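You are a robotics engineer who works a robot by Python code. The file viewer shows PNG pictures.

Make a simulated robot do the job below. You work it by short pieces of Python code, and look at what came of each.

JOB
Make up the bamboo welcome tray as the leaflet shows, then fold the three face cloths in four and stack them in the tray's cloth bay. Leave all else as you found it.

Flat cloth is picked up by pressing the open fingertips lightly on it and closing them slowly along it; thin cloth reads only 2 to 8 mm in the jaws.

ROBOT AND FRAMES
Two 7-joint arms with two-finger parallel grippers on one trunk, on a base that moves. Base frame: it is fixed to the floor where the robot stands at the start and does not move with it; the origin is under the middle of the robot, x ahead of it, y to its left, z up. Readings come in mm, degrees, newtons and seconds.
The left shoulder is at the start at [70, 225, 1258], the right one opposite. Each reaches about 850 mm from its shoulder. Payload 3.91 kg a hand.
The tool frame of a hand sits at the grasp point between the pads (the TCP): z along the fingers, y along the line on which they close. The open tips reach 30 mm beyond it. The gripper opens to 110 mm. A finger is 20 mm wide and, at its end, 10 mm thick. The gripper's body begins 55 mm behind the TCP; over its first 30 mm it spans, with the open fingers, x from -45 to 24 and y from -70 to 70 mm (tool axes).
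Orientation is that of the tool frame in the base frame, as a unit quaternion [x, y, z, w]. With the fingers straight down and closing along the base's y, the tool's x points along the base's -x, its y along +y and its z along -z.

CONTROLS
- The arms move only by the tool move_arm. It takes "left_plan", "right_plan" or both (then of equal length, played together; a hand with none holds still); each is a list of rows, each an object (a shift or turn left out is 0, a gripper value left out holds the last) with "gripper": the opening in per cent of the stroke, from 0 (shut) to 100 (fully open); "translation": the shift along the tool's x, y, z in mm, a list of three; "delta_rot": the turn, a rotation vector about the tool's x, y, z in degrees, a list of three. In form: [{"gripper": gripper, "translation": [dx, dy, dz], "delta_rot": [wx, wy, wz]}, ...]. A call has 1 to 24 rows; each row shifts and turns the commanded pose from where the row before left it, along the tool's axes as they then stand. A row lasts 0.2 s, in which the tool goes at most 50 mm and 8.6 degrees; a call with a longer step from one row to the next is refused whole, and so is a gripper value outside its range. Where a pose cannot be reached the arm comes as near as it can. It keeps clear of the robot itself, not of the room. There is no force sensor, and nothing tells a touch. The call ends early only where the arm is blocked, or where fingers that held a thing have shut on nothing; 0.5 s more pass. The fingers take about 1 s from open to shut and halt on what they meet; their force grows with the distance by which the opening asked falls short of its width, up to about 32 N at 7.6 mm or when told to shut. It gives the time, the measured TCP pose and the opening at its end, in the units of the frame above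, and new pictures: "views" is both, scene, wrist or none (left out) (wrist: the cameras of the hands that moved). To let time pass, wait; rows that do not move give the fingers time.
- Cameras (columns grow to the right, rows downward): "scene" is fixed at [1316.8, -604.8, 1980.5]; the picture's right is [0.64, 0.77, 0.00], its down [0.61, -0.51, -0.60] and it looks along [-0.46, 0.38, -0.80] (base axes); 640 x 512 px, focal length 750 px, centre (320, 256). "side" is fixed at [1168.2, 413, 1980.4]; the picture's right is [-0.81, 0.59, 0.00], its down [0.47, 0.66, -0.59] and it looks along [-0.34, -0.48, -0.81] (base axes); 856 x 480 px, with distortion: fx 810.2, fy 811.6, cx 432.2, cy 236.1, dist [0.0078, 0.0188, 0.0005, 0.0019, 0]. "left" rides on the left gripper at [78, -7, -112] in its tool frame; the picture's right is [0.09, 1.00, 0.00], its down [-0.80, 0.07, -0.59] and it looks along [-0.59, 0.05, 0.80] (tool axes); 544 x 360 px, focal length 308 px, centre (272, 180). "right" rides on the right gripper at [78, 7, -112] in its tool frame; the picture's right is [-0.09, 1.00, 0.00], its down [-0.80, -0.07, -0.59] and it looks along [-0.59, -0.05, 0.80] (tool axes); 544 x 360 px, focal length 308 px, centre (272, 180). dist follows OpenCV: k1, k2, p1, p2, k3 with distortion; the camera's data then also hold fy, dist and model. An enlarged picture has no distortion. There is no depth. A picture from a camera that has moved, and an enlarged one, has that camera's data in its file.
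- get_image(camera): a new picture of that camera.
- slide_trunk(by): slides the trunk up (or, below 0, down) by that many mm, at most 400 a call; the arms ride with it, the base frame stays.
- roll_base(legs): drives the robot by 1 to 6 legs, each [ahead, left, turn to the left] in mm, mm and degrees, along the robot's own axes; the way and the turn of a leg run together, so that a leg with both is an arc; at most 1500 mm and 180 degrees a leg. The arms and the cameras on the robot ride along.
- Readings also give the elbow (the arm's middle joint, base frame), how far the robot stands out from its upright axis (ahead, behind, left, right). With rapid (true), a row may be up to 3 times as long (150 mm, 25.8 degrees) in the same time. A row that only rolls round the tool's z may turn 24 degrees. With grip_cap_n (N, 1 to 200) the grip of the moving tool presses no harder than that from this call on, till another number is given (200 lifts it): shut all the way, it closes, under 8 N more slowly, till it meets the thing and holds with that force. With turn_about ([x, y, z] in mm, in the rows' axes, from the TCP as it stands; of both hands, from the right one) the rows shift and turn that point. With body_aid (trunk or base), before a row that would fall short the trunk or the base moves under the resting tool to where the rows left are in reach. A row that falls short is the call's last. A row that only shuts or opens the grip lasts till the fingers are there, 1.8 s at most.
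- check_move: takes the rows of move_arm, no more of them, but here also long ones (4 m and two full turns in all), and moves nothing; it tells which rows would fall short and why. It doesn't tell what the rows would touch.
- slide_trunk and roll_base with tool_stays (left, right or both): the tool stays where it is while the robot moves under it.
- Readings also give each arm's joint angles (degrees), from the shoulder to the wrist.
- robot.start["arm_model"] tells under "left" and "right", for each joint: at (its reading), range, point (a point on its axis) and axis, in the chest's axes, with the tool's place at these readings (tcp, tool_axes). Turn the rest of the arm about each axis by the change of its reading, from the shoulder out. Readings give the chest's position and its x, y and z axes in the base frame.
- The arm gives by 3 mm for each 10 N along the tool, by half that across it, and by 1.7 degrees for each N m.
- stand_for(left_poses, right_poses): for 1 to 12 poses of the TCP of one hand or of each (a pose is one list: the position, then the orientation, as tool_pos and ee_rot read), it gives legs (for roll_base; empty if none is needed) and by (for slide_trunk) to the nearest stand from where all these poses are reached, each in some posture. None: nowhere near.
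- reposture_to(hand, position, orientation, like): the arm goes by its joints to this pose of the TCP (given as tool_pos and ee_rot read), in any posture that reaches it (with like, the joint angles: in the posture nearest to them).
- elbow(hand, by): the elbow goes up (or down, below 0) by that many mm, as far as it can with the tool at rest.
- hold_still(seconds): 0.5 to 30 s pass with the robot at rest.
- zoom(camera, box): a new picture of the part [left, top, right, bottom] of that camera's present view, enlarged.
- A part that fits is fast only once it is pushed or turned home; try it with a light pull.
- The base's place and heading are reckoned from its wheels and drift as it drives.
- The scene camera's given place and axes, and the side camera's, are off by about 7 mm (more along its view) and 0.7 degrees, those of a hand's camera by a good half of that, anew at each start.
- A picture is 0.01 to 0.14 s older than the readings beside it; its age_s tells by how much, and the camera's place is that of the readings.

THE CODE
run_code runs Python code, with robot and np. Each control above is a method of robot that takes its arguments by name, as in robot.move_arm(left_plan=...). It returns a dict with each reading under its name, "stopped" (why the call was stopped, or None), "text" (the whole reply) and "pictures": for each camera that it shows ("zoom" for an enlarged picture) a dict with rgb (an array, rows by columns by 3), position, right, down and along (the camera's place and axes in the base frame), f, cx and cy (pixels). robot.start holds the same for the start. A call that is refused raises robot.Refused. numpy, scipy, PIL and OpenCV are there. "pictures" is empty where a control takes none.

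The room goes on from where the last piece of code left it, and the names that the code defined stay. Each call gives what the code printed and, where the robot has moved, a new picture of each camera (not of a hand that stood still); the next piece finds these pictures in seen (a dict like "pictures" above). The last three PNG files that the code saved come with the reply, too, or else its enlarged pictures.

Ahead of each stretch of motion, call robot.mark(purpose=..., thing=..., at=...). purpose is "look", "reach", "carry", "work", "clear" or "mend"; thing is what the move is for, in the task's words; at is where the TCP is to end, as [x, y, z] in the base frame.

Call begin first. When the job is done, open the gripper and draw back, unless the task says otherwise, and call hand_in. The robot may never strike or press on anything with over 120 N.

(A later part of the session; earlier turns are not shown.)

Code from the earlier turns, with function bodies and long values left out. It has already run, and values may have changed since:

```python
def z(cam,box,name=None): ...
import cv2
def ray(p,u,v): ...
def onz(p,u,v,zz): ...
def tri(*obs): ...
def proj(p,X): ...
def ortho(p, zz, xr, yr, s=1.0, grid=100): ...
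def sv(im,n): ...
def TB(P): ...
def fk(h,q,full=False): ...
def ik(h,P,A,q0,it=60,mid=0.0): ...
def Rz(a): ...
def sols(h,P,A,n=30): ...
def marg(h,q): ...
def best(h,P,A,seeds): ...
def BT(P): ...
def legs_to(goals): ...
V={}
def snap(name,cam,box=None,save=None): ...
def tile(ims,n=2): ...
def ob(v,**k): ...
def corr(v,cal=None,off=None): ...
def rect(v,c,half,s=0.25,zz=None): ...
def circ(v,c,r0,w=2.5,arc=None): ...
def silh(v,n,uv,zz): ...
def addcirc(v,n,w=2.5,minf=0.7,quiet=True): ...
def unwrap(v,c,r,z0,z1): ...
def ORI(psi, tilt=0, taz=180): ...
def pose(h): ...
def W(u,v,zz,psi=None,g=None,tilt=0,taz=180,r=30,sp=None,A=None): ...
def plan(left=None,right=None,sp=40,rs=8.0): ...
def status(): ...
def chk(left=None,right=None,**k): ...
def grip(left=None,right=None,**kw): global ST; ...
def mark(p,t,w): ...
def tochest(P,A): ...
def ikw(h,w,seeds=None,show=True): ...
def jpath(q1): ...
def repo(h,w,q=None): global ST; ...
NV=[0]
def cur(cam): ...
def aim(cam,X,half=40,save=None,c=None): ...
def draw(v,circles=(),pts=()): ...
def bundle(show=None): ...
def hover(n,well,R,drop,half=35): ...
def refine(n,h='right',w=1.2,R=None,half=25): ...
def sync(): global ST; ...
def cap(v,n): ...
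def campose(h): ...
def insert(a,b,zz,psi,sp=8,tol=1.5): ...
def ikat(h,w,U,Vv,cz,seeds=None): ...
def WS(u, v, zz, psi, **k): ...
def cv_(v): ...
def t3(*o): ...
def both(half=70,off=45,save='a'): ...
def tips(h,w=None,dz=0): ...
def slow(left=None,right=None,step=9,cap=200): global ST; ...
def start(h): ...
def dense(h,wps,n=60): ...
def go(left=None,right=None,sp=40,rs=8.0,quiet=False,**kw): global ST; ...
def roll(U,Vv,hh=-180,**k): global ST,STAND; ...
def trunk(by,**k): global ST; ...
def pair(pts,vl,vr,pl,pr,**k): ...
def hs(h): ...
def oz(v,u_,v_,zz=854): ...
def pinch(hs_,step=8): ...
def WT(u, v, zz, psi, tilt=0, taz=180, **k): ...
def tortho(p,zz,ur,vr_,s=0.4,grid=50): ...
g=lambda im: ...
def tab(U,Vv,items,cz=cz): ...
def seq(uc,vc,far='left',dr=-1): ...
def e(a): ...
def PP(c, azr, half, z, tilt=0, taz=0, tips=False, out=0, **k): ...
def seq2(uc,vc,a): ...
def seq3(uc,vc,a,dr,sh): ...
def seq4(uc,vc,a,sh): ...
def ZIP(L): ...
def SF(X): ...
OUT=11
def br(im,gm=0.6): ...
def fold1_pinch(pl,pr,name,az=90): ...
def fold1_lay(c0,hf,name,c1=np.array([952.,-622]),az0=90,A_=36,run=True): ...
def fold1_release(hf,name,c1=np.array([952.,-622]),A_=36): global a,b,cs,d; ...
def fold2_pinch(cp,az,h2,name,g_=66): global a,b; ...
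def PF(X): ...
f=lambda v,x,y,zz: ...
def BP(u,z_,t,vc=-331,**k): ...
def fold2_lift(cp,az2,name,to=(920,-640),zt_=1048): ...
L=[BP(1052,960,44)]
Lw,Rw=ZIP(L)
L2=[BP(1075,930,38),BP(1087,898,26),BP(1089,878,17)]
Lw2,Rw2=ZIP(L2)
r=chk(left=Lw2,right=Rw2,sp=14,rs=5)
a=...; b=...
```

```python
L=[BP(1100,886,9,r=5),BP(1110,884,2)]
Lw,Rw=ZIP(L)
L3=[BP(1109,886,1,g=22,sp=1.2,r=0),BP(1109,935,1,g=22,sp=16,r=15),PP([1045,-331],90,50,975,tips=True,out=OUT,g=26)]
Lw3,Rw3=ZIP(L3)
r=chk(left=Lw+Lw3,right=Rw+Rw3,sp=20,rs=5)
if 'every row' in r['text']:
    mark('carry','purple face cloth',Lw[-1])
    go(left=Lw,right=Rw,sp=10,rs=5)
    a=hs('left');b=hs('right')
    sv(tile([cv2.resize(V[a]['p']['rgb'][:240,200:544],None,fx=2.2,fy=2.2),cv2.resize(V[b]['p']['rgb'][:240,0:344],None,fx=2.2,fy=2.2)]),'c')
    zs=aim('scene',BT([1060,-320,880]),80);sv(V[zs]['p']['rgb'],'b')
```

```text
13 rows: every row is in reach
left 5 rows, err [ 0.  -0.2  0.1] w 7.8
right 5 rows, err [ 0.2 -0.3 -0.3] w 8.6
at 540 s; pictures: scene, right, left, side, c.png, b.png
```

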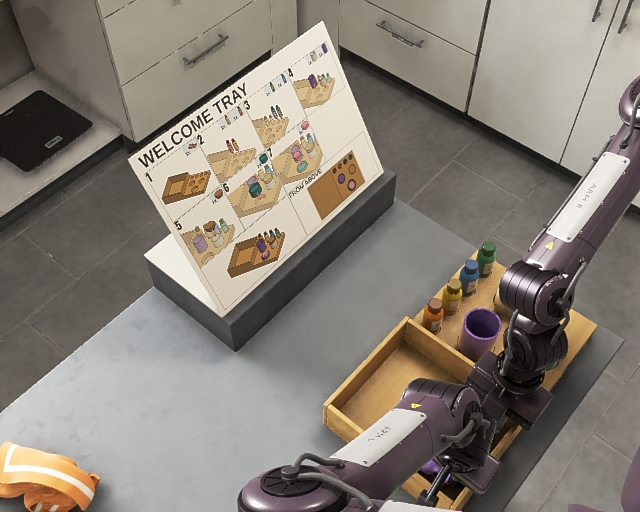

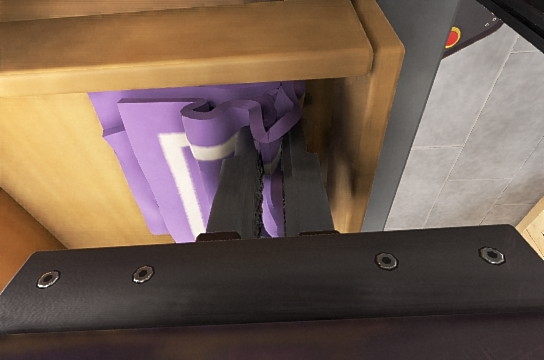

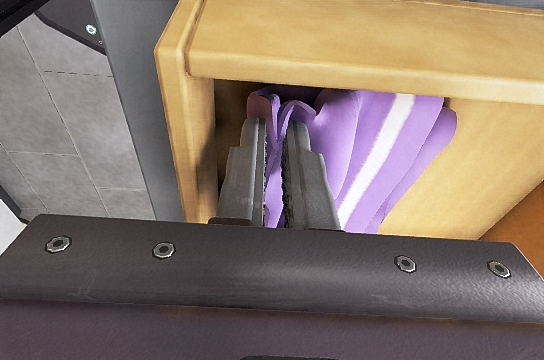

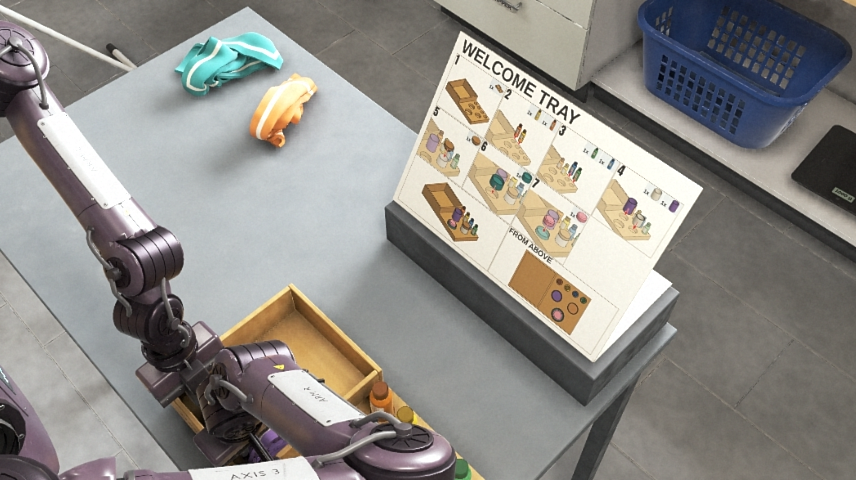

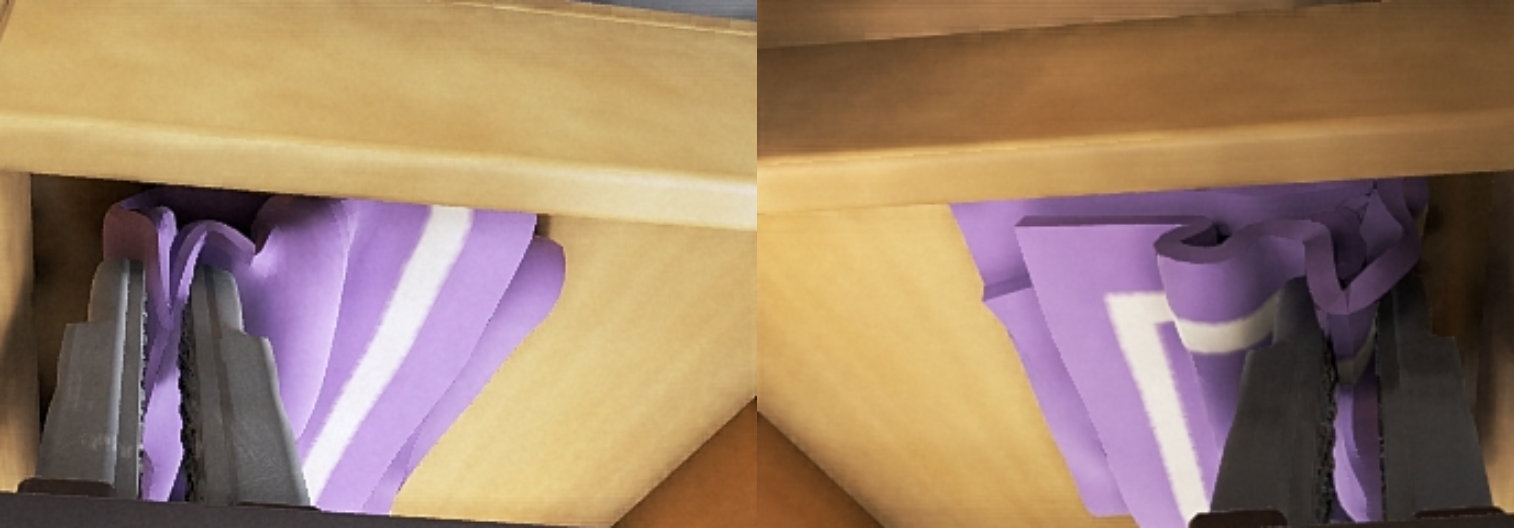

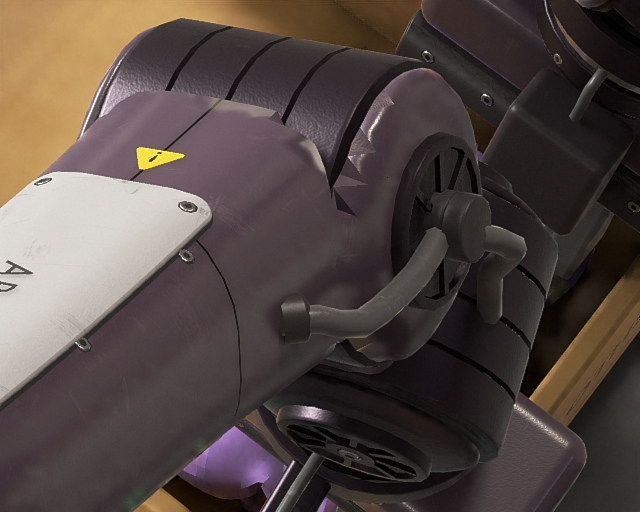

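```python
L=[BP(1090,940,10,r=30),BP(1040,1000,20,r=30),BP(938,997,25)]
Lw,Rw=ZIP(L)
r=chk(left=Lw,right=Rw,sp=18,rs=5)
if 'every row' in r['text']:
    mark('mend','purple face cloth',Lw[-1])
    go(left=Lw,right=Rw,sp=18,rs=5)
    ST=robot.hold_still(seconds=1)
    a=hs('left');b=hs('right')
    sv(tile([cv2.resize(br(V[a]['p']['rgb'][:240,110:430],.7),None,fx=2.4,fy=2.4),cv2.resize(br(V[b]['p']['rgb'][:240,120:440],.7),None,fx=2.4,fy=2.4)]),'c')
```

```text
14 rows: every row is in reach
left 14 rows, err [-0.4  0.1 -1.3] w 7.7
right 14 rows, err [-0.7  0.4 -1.5] w 8.5
at 544 s; pictures: scene, right, left, side, c.png
```

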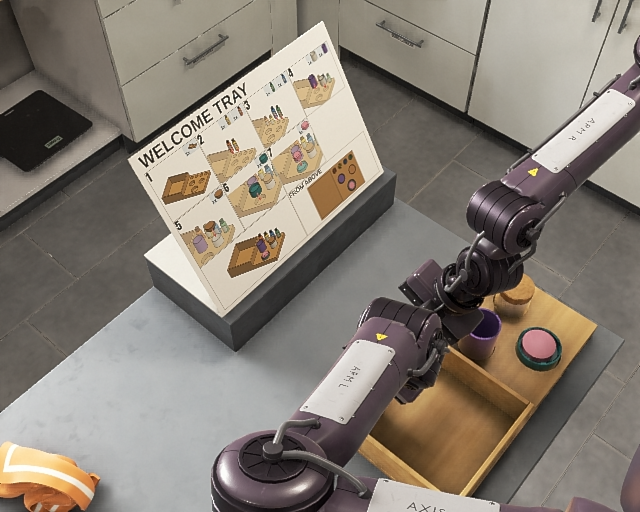

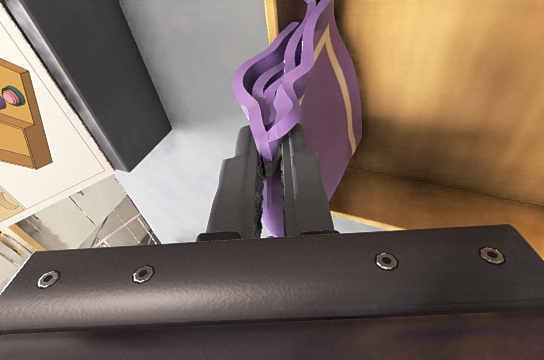

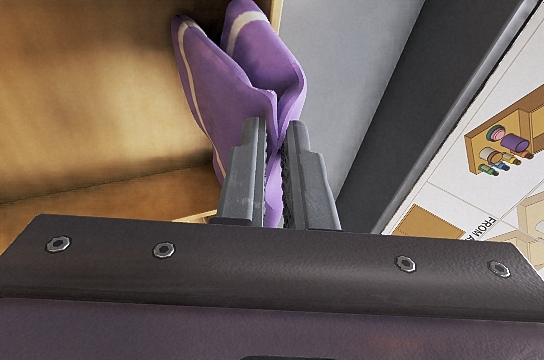

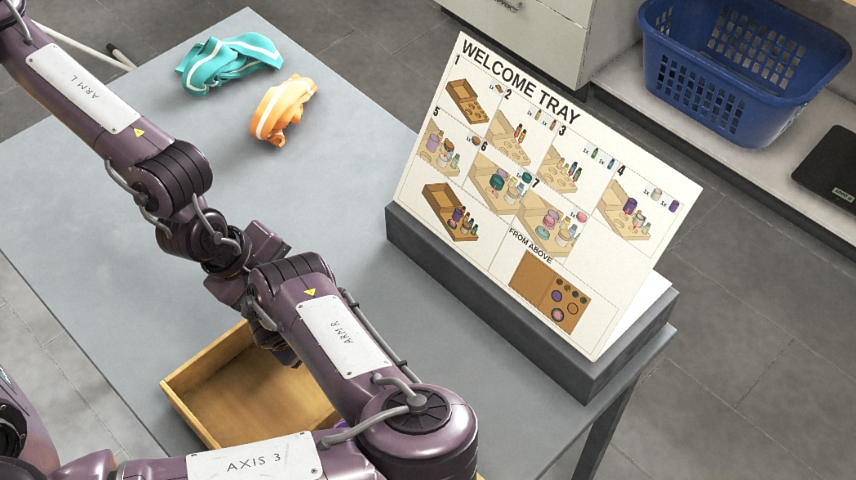

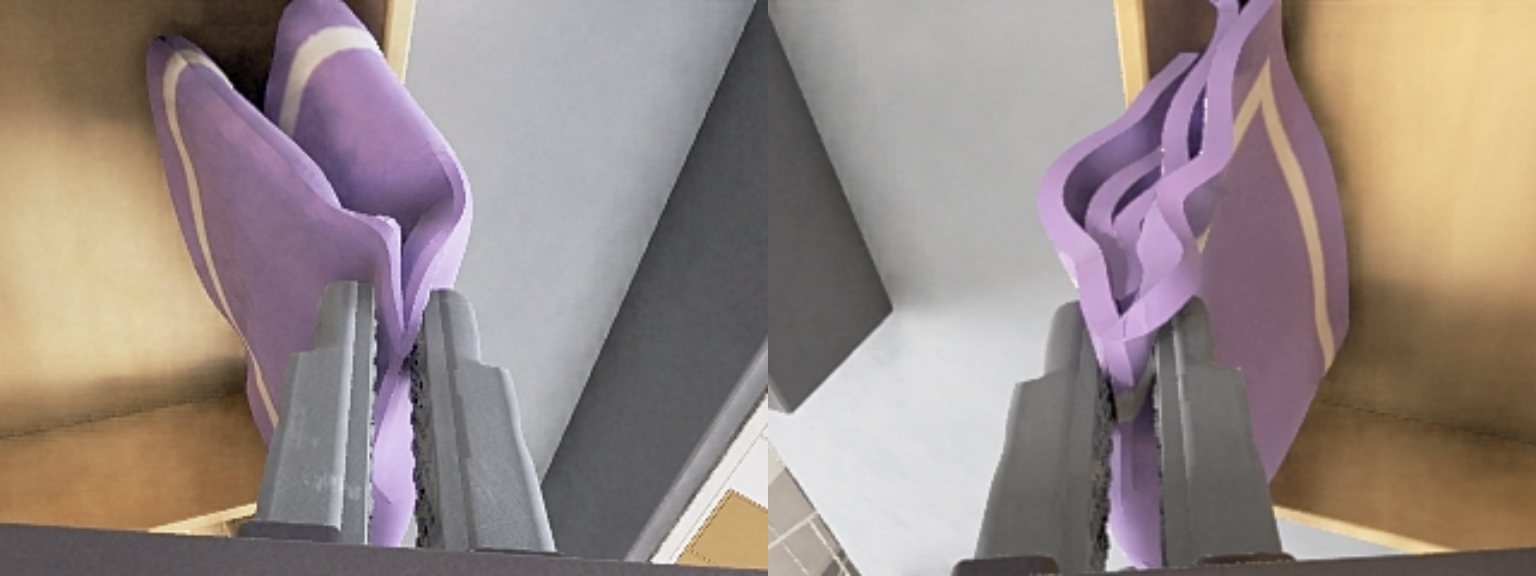

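```python
print(t3((a,110+178/2.4,52/2.4),(b,120+(1330-768)/2.4,365/2.4)))
print(t3((a,110+262/2.4,400/2.4),(b,120+(1267-768)/2.4,58/2.4)))
L=[BP(940,978,25,r=4),BP(972,972,25,r=10),BP(996,960,25)]
Lw,Rw=ZIP(L)
mark('mend','purple face cloth',BP(1076,878,25)[0])
go(left=Lw,right=Rw,sp=12,rs=5)
a=hs('left');b=hs('right')
sv(tile([cv2.resize(br(V[a]['p']['rgb'][:240,110:430],.7),None,fx=2.4,fy=2.4),cv2.resize(br(V[b]['p']['rgb'][:240,120:440],.7),None,fx=2.4,fy=2.4)]),'c')
```

```text
(array([ 956. , -386.8,  880.3]), np.float64(2.3))
(array([ 937. , -266.7,  901.5]), np.float64(1.1))
left 8 rows, err [-0.3 -0.3 -0.8] w 7.7
right 8 rows, err [-0.1  0.  -1.1] w 8.5
at 546 s; pictures: scene, right, left, side, c.png
```

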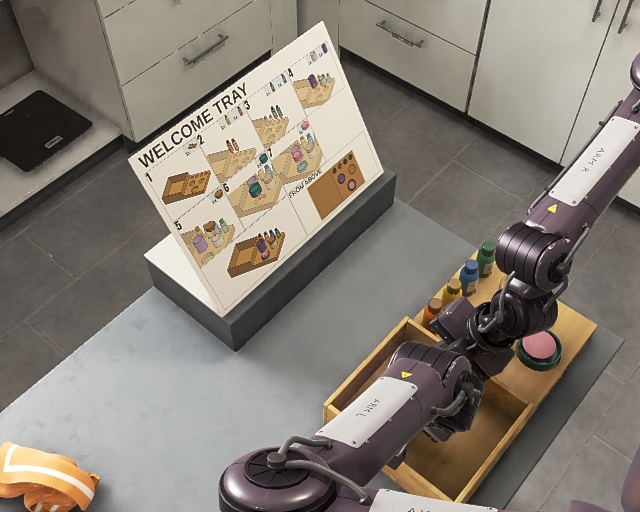

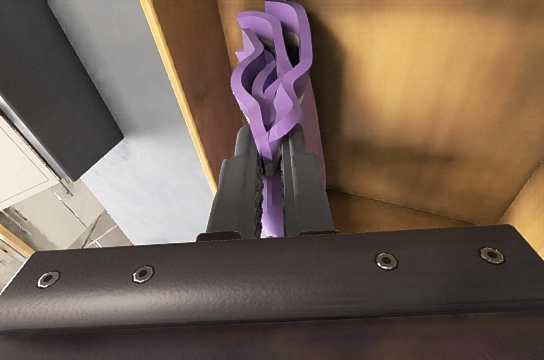

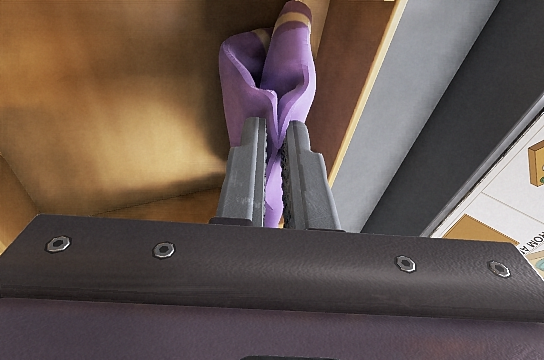

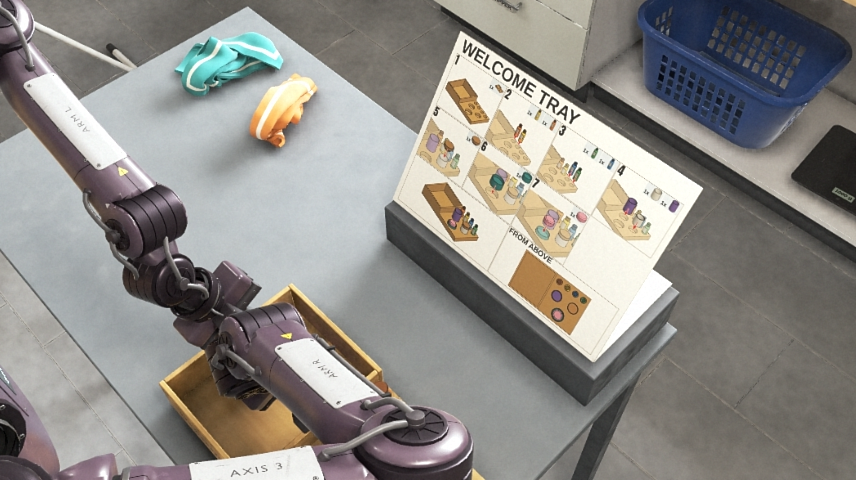

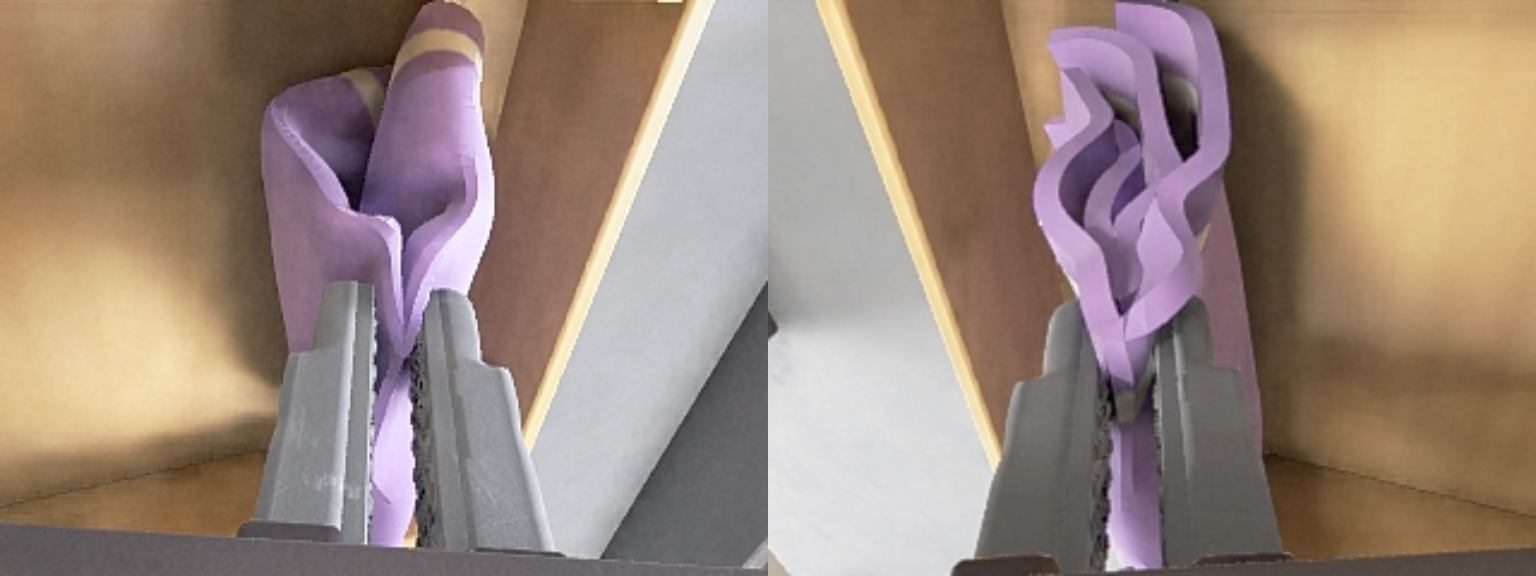

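```python
print([oz(b,120+(x-768)/2.4,y/2.4,864) for x,y in ((1116,4),(1050,35),(1045,125))])
L=[BP(1030,938,25),BP(1060,903,25),BP(1073,881,24)]
Lw,Rw=ZIP(L)
go(left=Lw,right=Rw,sp=13,rs=5)
a=hs('left');b=hs('right')
sv(tile([cv2.resize(V[a]['p']['rgb'][:240,200:544],None,fx=2.2,fy=2.2),cv2.resize(V[b]['p']['rgb'][:240,0:344],None,fx=2.2,fy=2.2)]),'c')
```

```text
[array([ 952.9, -254.8,  864. ]), array([ 930.4, -263.1,  864. ]), array([ 922.4, -290.2,  864. ])]
left 10 rows, err [-0.8 -0.1  0. ] w 7.7
right 10 rows, err [ 0.2 -0.4 -0.3] w 8.5
at 548 s; pictures: scene, right, left, side, c.png
```

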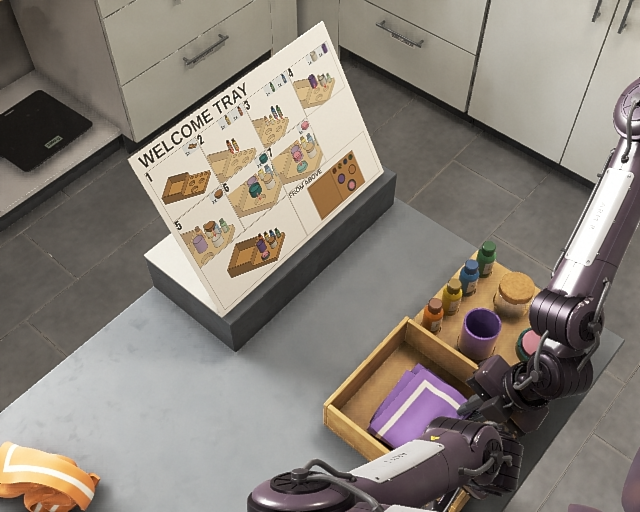

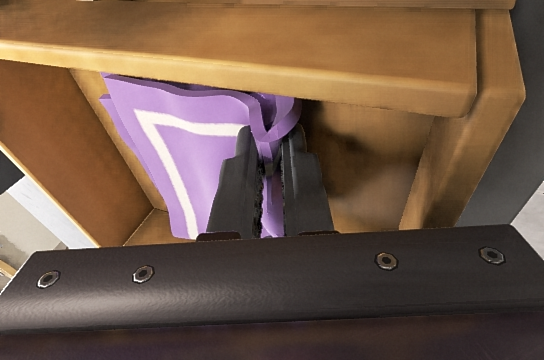

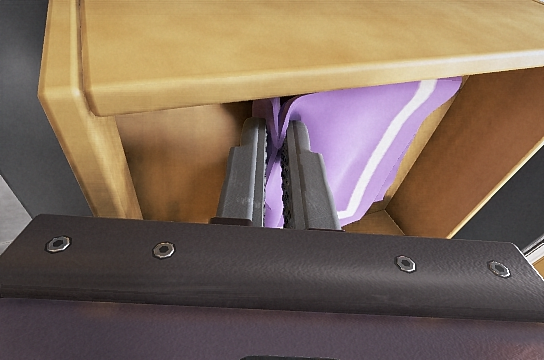

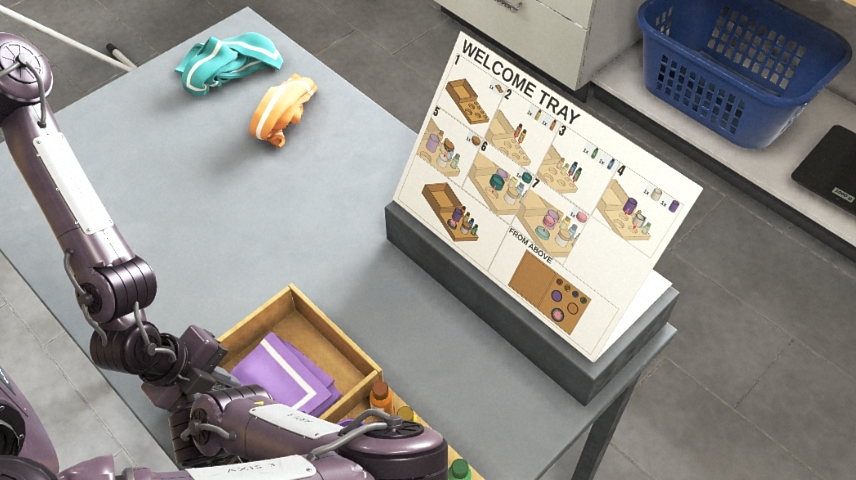

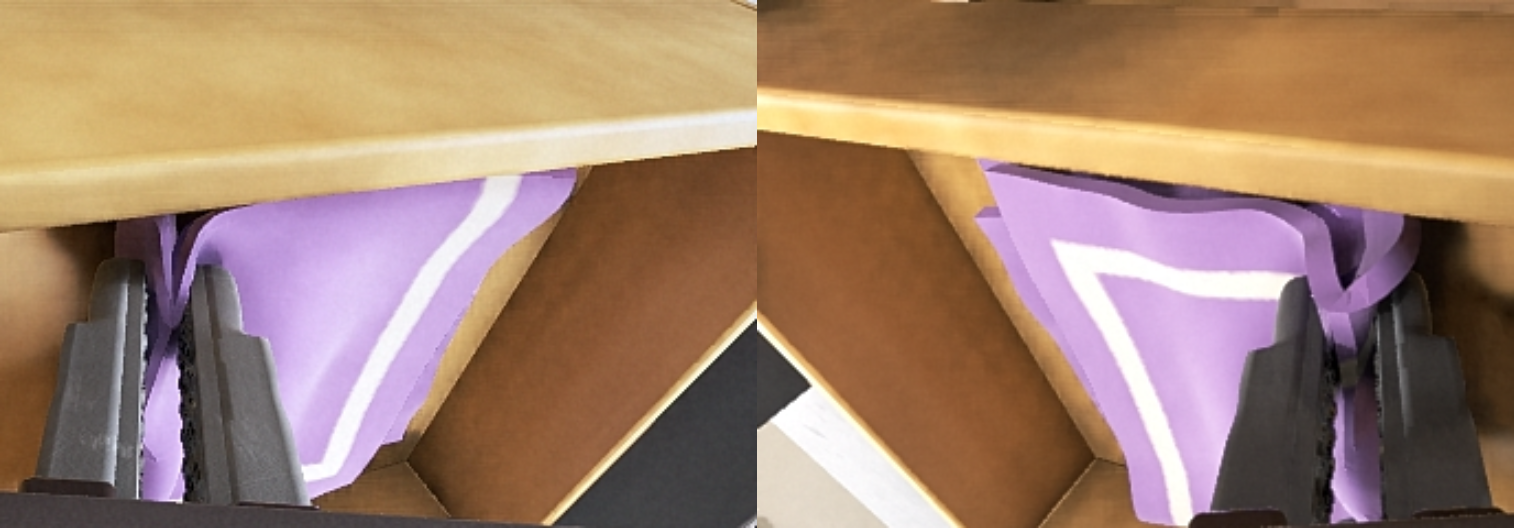

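```python
zs=aim('scene',BT([975,-285,872]),42);zd=aim('side',BT([975,-290,872]),42)
sv(br(V[zs]['p']['rgb'],.7),'a');sv(br(V[zd]['p']['rgb'],.7),'b')
snap('z1','right',[85,55,205,135]);sv(cv2.resize(br(V['z1']['p']['rgb'],.7),None,fx=2,fy=2),'c')
```

```text
at 548 s; pictures: a.png, b.png, c.png
```

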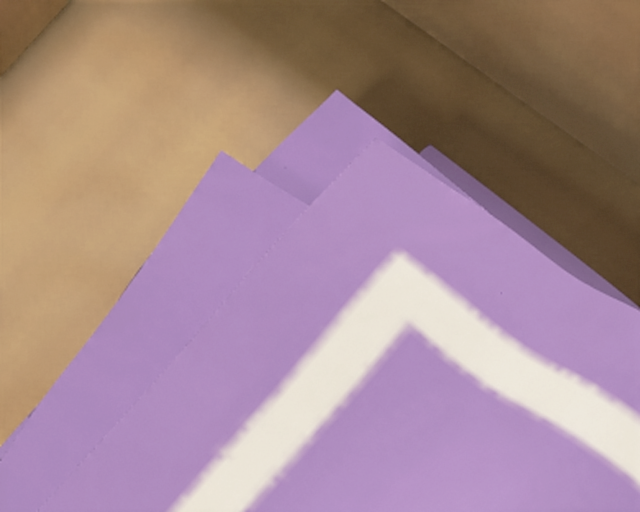

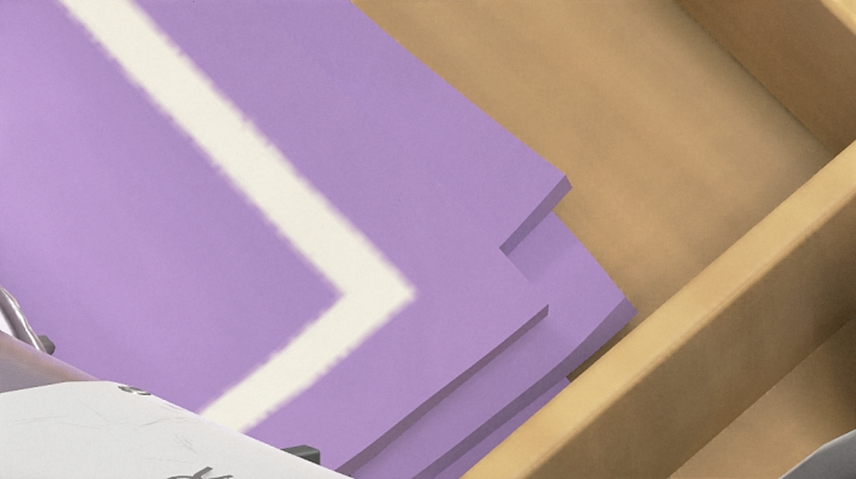

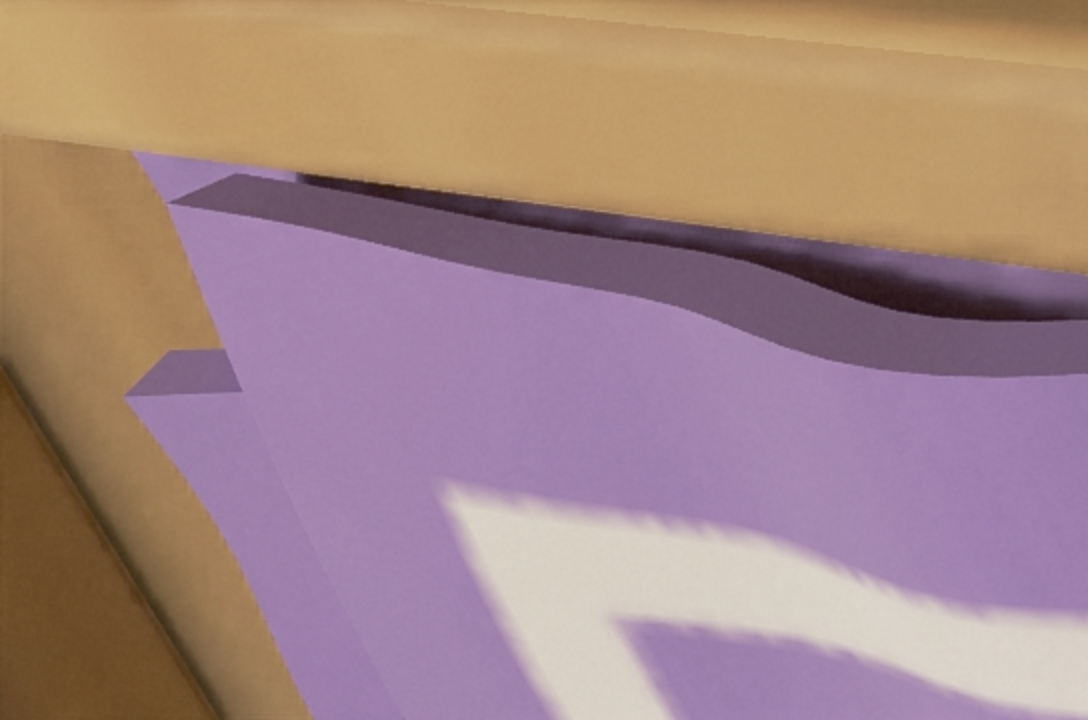

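```python
Cn={'BR':t3((zs,222,152),(zd,566,174)),'BL':t3((zs,337,91),(zd,627,297)),'TR':t3((zs,378,140),(zd,548,305)),'TL':t3((zs,430,147),(zd,567,377))}
print(Cn)
Q=np.array([v[0][:2] for v in Cn.values()]);print(np.round(np.linalg.norm(Q[:,None]-Q[None],axis=2)),np.linalg.norm(Q-Q.mean(0),axis=1))
```

```text
{'BR': (array([ 950.8, -281.9,  876.4]), np.float64(0.3)), 'BL': (array([ 957.5, -258.3,  872.5]), np.float64(0.2)), 'TR': (array([ 969.6, -264.3,  878.4]), np.float64(0.1)), 'TL': (array([ 974.5, -255.3,  869.9]), np.float64(0.6))}
[[ 0. 25. 26. 36.]
 [25.  0. 13. 17.]
 [26. 13.  0. 10.]
 [36. 17. 10.  0.]] [21.   8.7  6.6 14.9]
at 548 s; pictures: none, as the robot has not moved
```

```python
L=[BP(1079,884,21,g=26,sp=2,r=3),BP(1098,892,6,g=26,sp=8,r=5),BP(1100,940,3,g=26,sp=18,r=15),PP([1020,-350],90,85,1040,tips=True,out=6,g=60)]
Lw,Rw=ZIP(L)
r=chk(left=Lw,right=Rw,sp=35)
if 'every row' in r['text']:
    mark('clear','purple face cloth',Lw[-1])
    go(left=Lw,right=Rw,sp=35)
    a=hs('left');b=hs('right')
    sv(tile([cv2.resize(V[a]['p']['rgb'][:240],None,fx=2.2,fy=2.2),cv2.resize(V[b]['p']['rgb'][:240],None,fx=2.2,fy=2.2)],1),'c')
    zo=aim('side',BT([650,-810,870]),95);zt2=aim('side',BT([670,-1000,870]),110);zo2=aim('scene',BT([650,-810,870]),110)
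    sv(tile([V[zo]['p']['rgb'],V[zt2]['p']['rgb']],1),'a');sv(V[zo2]['p']['rgb'],'b')
```

```text
13 rows: every row is in reach
left 13 rows, err [-0.3 -0.3 -0.6] w 60.0
right 13 rows, err [-0.6  0.4 -0.3] w 60.3
at 552 s; pictures: scene, right, left, side, c.png, a.png, b.png
```

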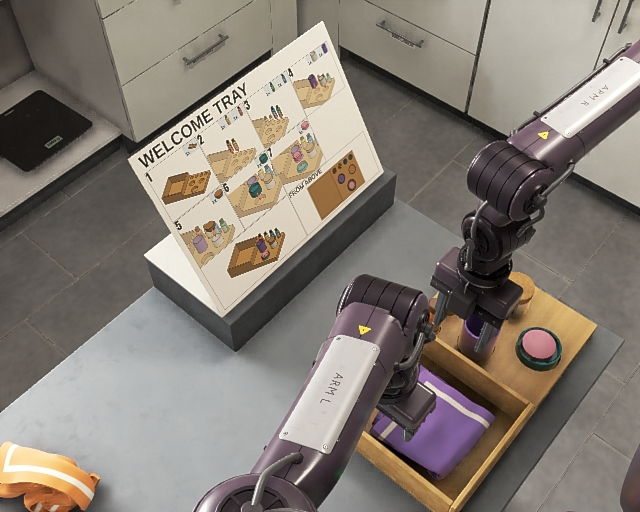

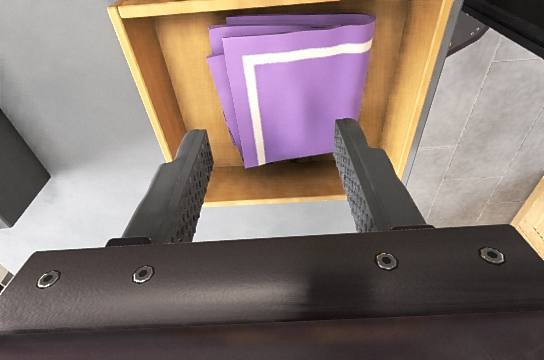

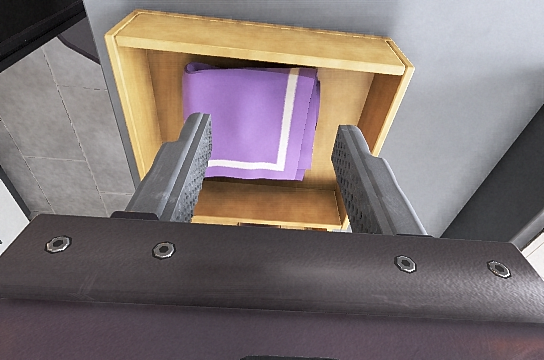

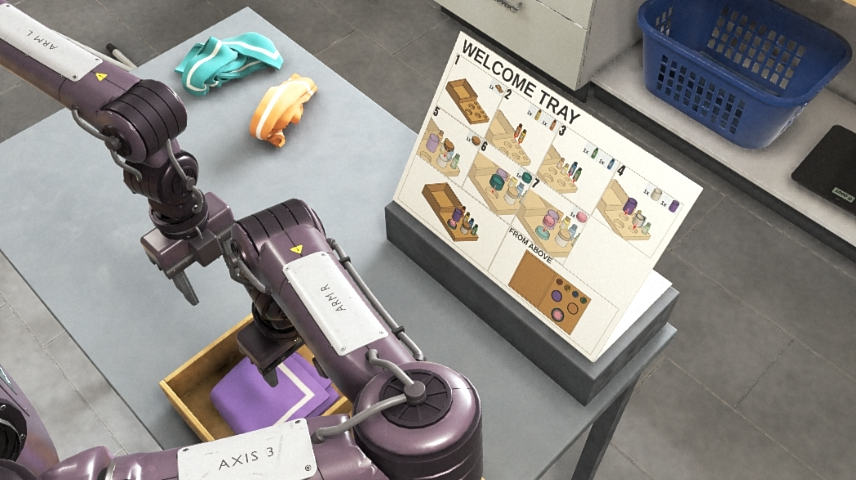

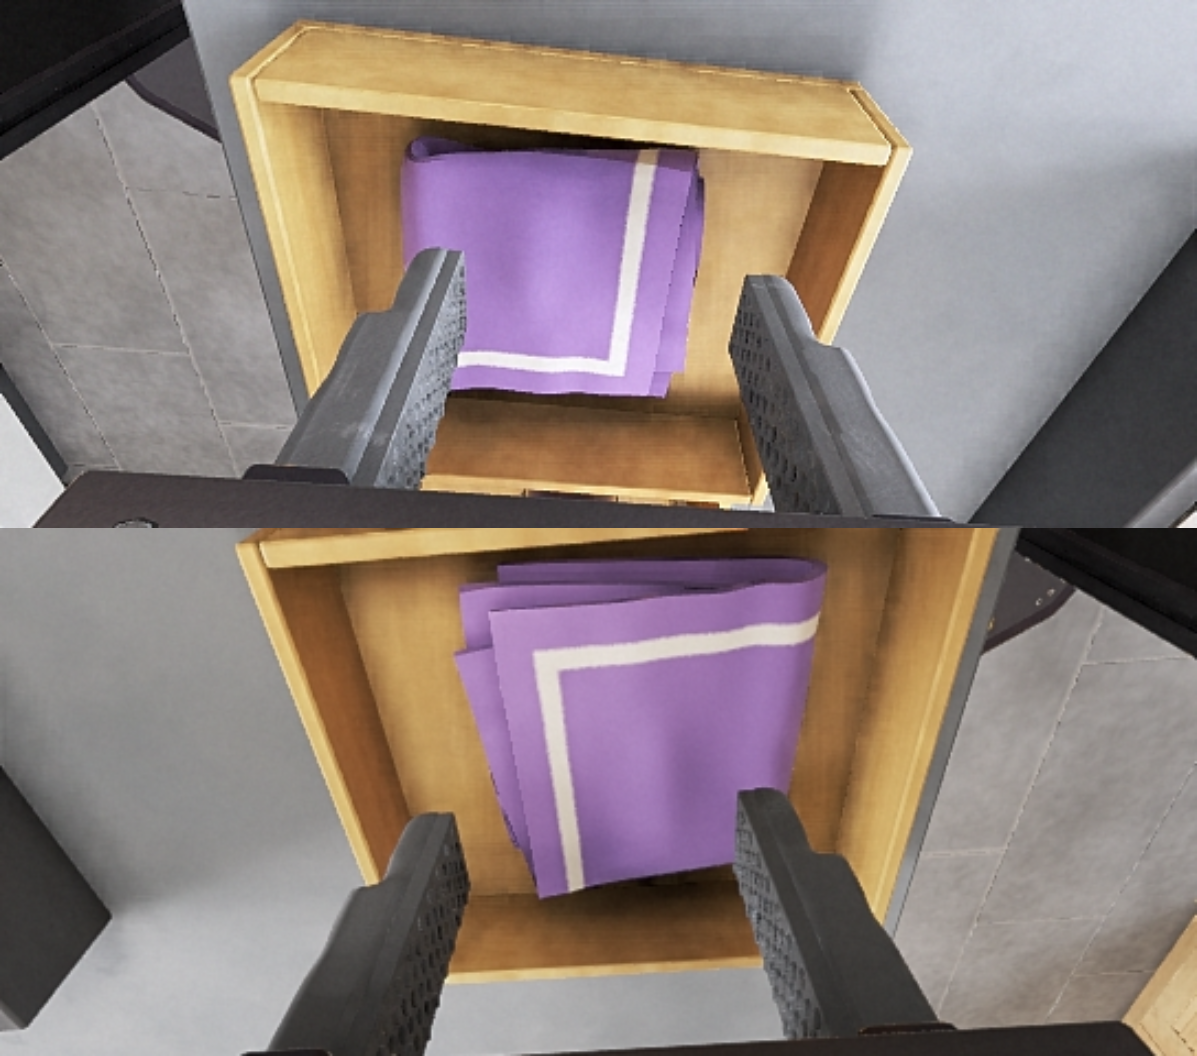

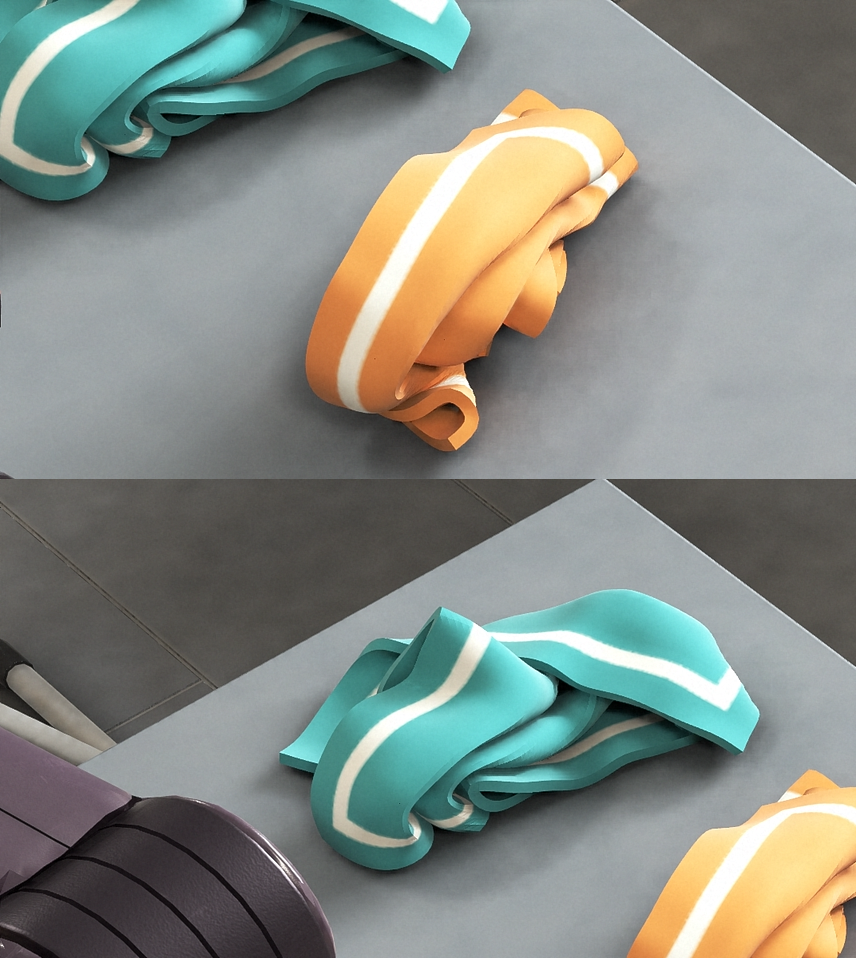

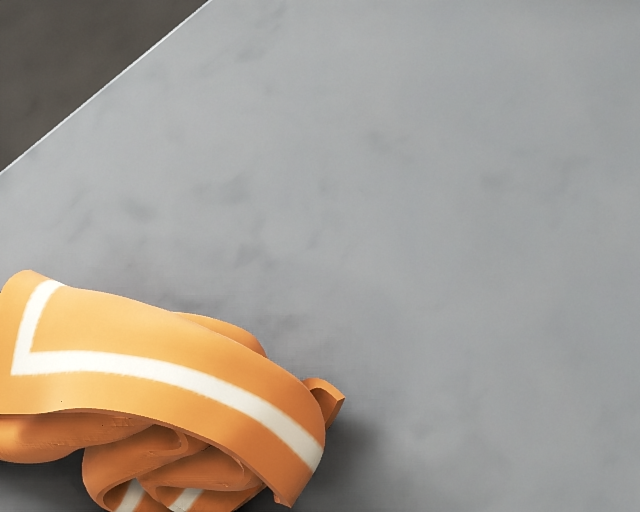

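```python
def gallery(X,R_=110,nmax=12,sz=400,minn=0):
    X=BT(X);out=[]
    for n_,vv in V.items():
        try: p=corr(vv)
        except Exception: continue
        Hh,Ww=p['rgb'].shape[:2];dep=(X-p['position'])@p['along']
        if dep<=0: continue
        uv=proj(p,X)[0];r=R_*p['f']/dep
        if not(10<uv[0]<Ww-10 and 10<uv[1]<(230 if Ww==544 and p['f']<320 else Hh-10)): continue
        out.append((r,n_,uv,TB(p['position'])))
    out.sort(key=lambda x:-x[0]);sel=[]
    for o in out:
        if all(np.linalg.norm(o[3]-s_[3])>40 for s_ in sel): sel.append(o)
    ims=[]
    for r,n_,uv,c in sel[:nmax]:
        M=np.array([[sz/2/r,0,sz/2-uv[0]*sz/2/r],[0,sz/2/r,sz/2-uv[1]*sz/2/r]])
        im=cv2.warpAffine(corr(V[n_])['rgb'],M,(sz,sz),flags=cv2.INTER_CUBIC)
        cv2.putText(im,'%s %d %d %d'%(n_,*c),(4,16),0,0.55,(255,0,0),2);ims.append(im)
    return tile(ims,4)
sv(gallery([645,-810,880]),'a')
```

```text
at 552 s; pictures: a.png
```

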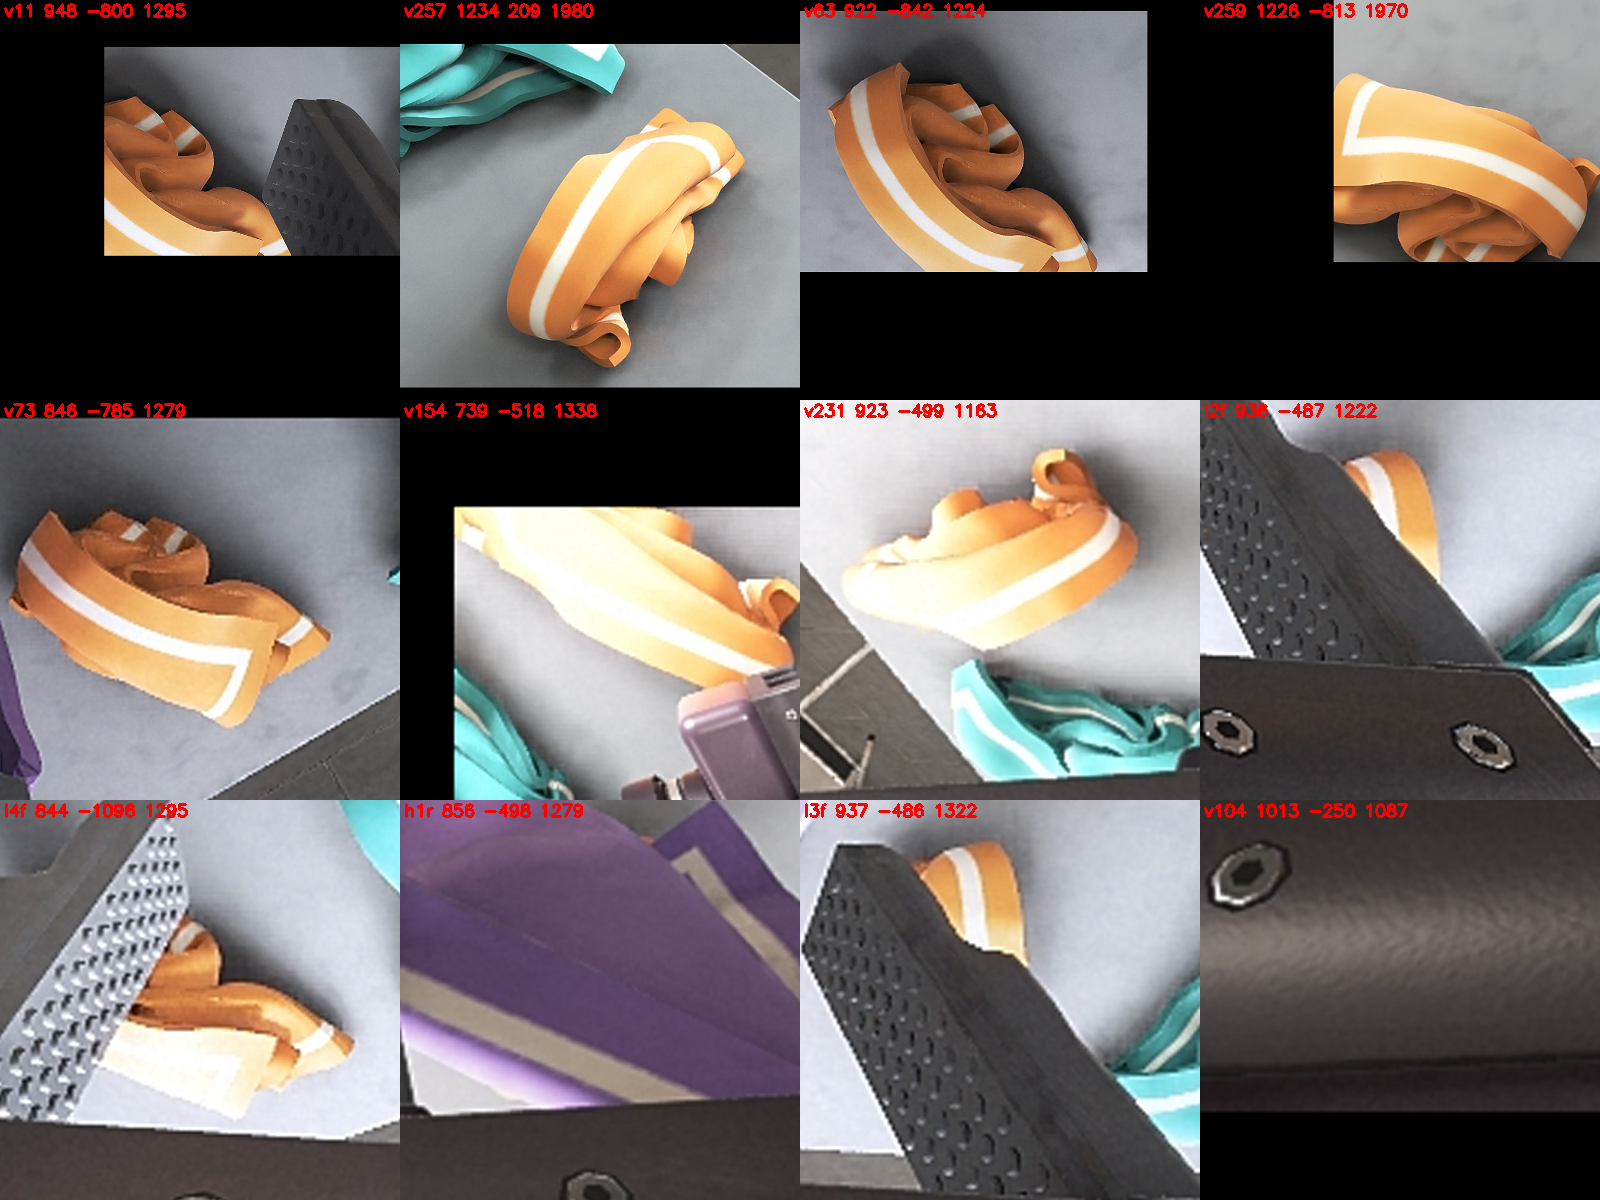

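```python
z1=aim('side',BT([690,-750,870]),32);z2=aim('scene',BT([690,-750,870]),40);z3=aim('side',BT([600,-850,905]),40)
sv(tile([V[z1]['p']['rgb'],V[z3]['p']['rgb']],1),'a');sv(V[z2]['p']['rgb'],'b')
def crop(v,X,R_,sz=500):
    p=corr(V[v]);X=BT(X);dep=(X-p['position'])@p['along'];uv=proj(p,X)[0];r=R_*p['f']/dep
    M=np.array([[sz/2/r,0,sz/2-uv[0]*sz/2/r],[0,sz/2/r,sz/2-uv[1]*sz/2/r]])
    NV[0]+=1;n='v%d'%NV[0];CR[n]=(v,M)
    im=cv2.warpAffine(p['rgb'],M,(sz,sz),flags=cv2.INTER_CUBIC);cv2.putText(im,n,(4,16),0,0.55,(255,0,0),2);return im
CR={}
def cp_(n,x,y):
    v,M=CR[n];return (v,(x+.5-M[0,2])/M[0,0]+.5-.5/M[0,0],(y+.5-M[1,2])/M[1,1]+.5-.5/M[1,1])
sv(tile([crop('v73',[600,-850,905],50),crop('l4f',[600,-850,905],50),crop('v259',[600,-850,905],50),crop('v231',[690,-750,870],40),crop('v154',[690,-750,870],40),crop('v63',[690,-750,870],60)],3),'c')
```

```text
at 552 s; pictures: a.png, b.png, c.png
```

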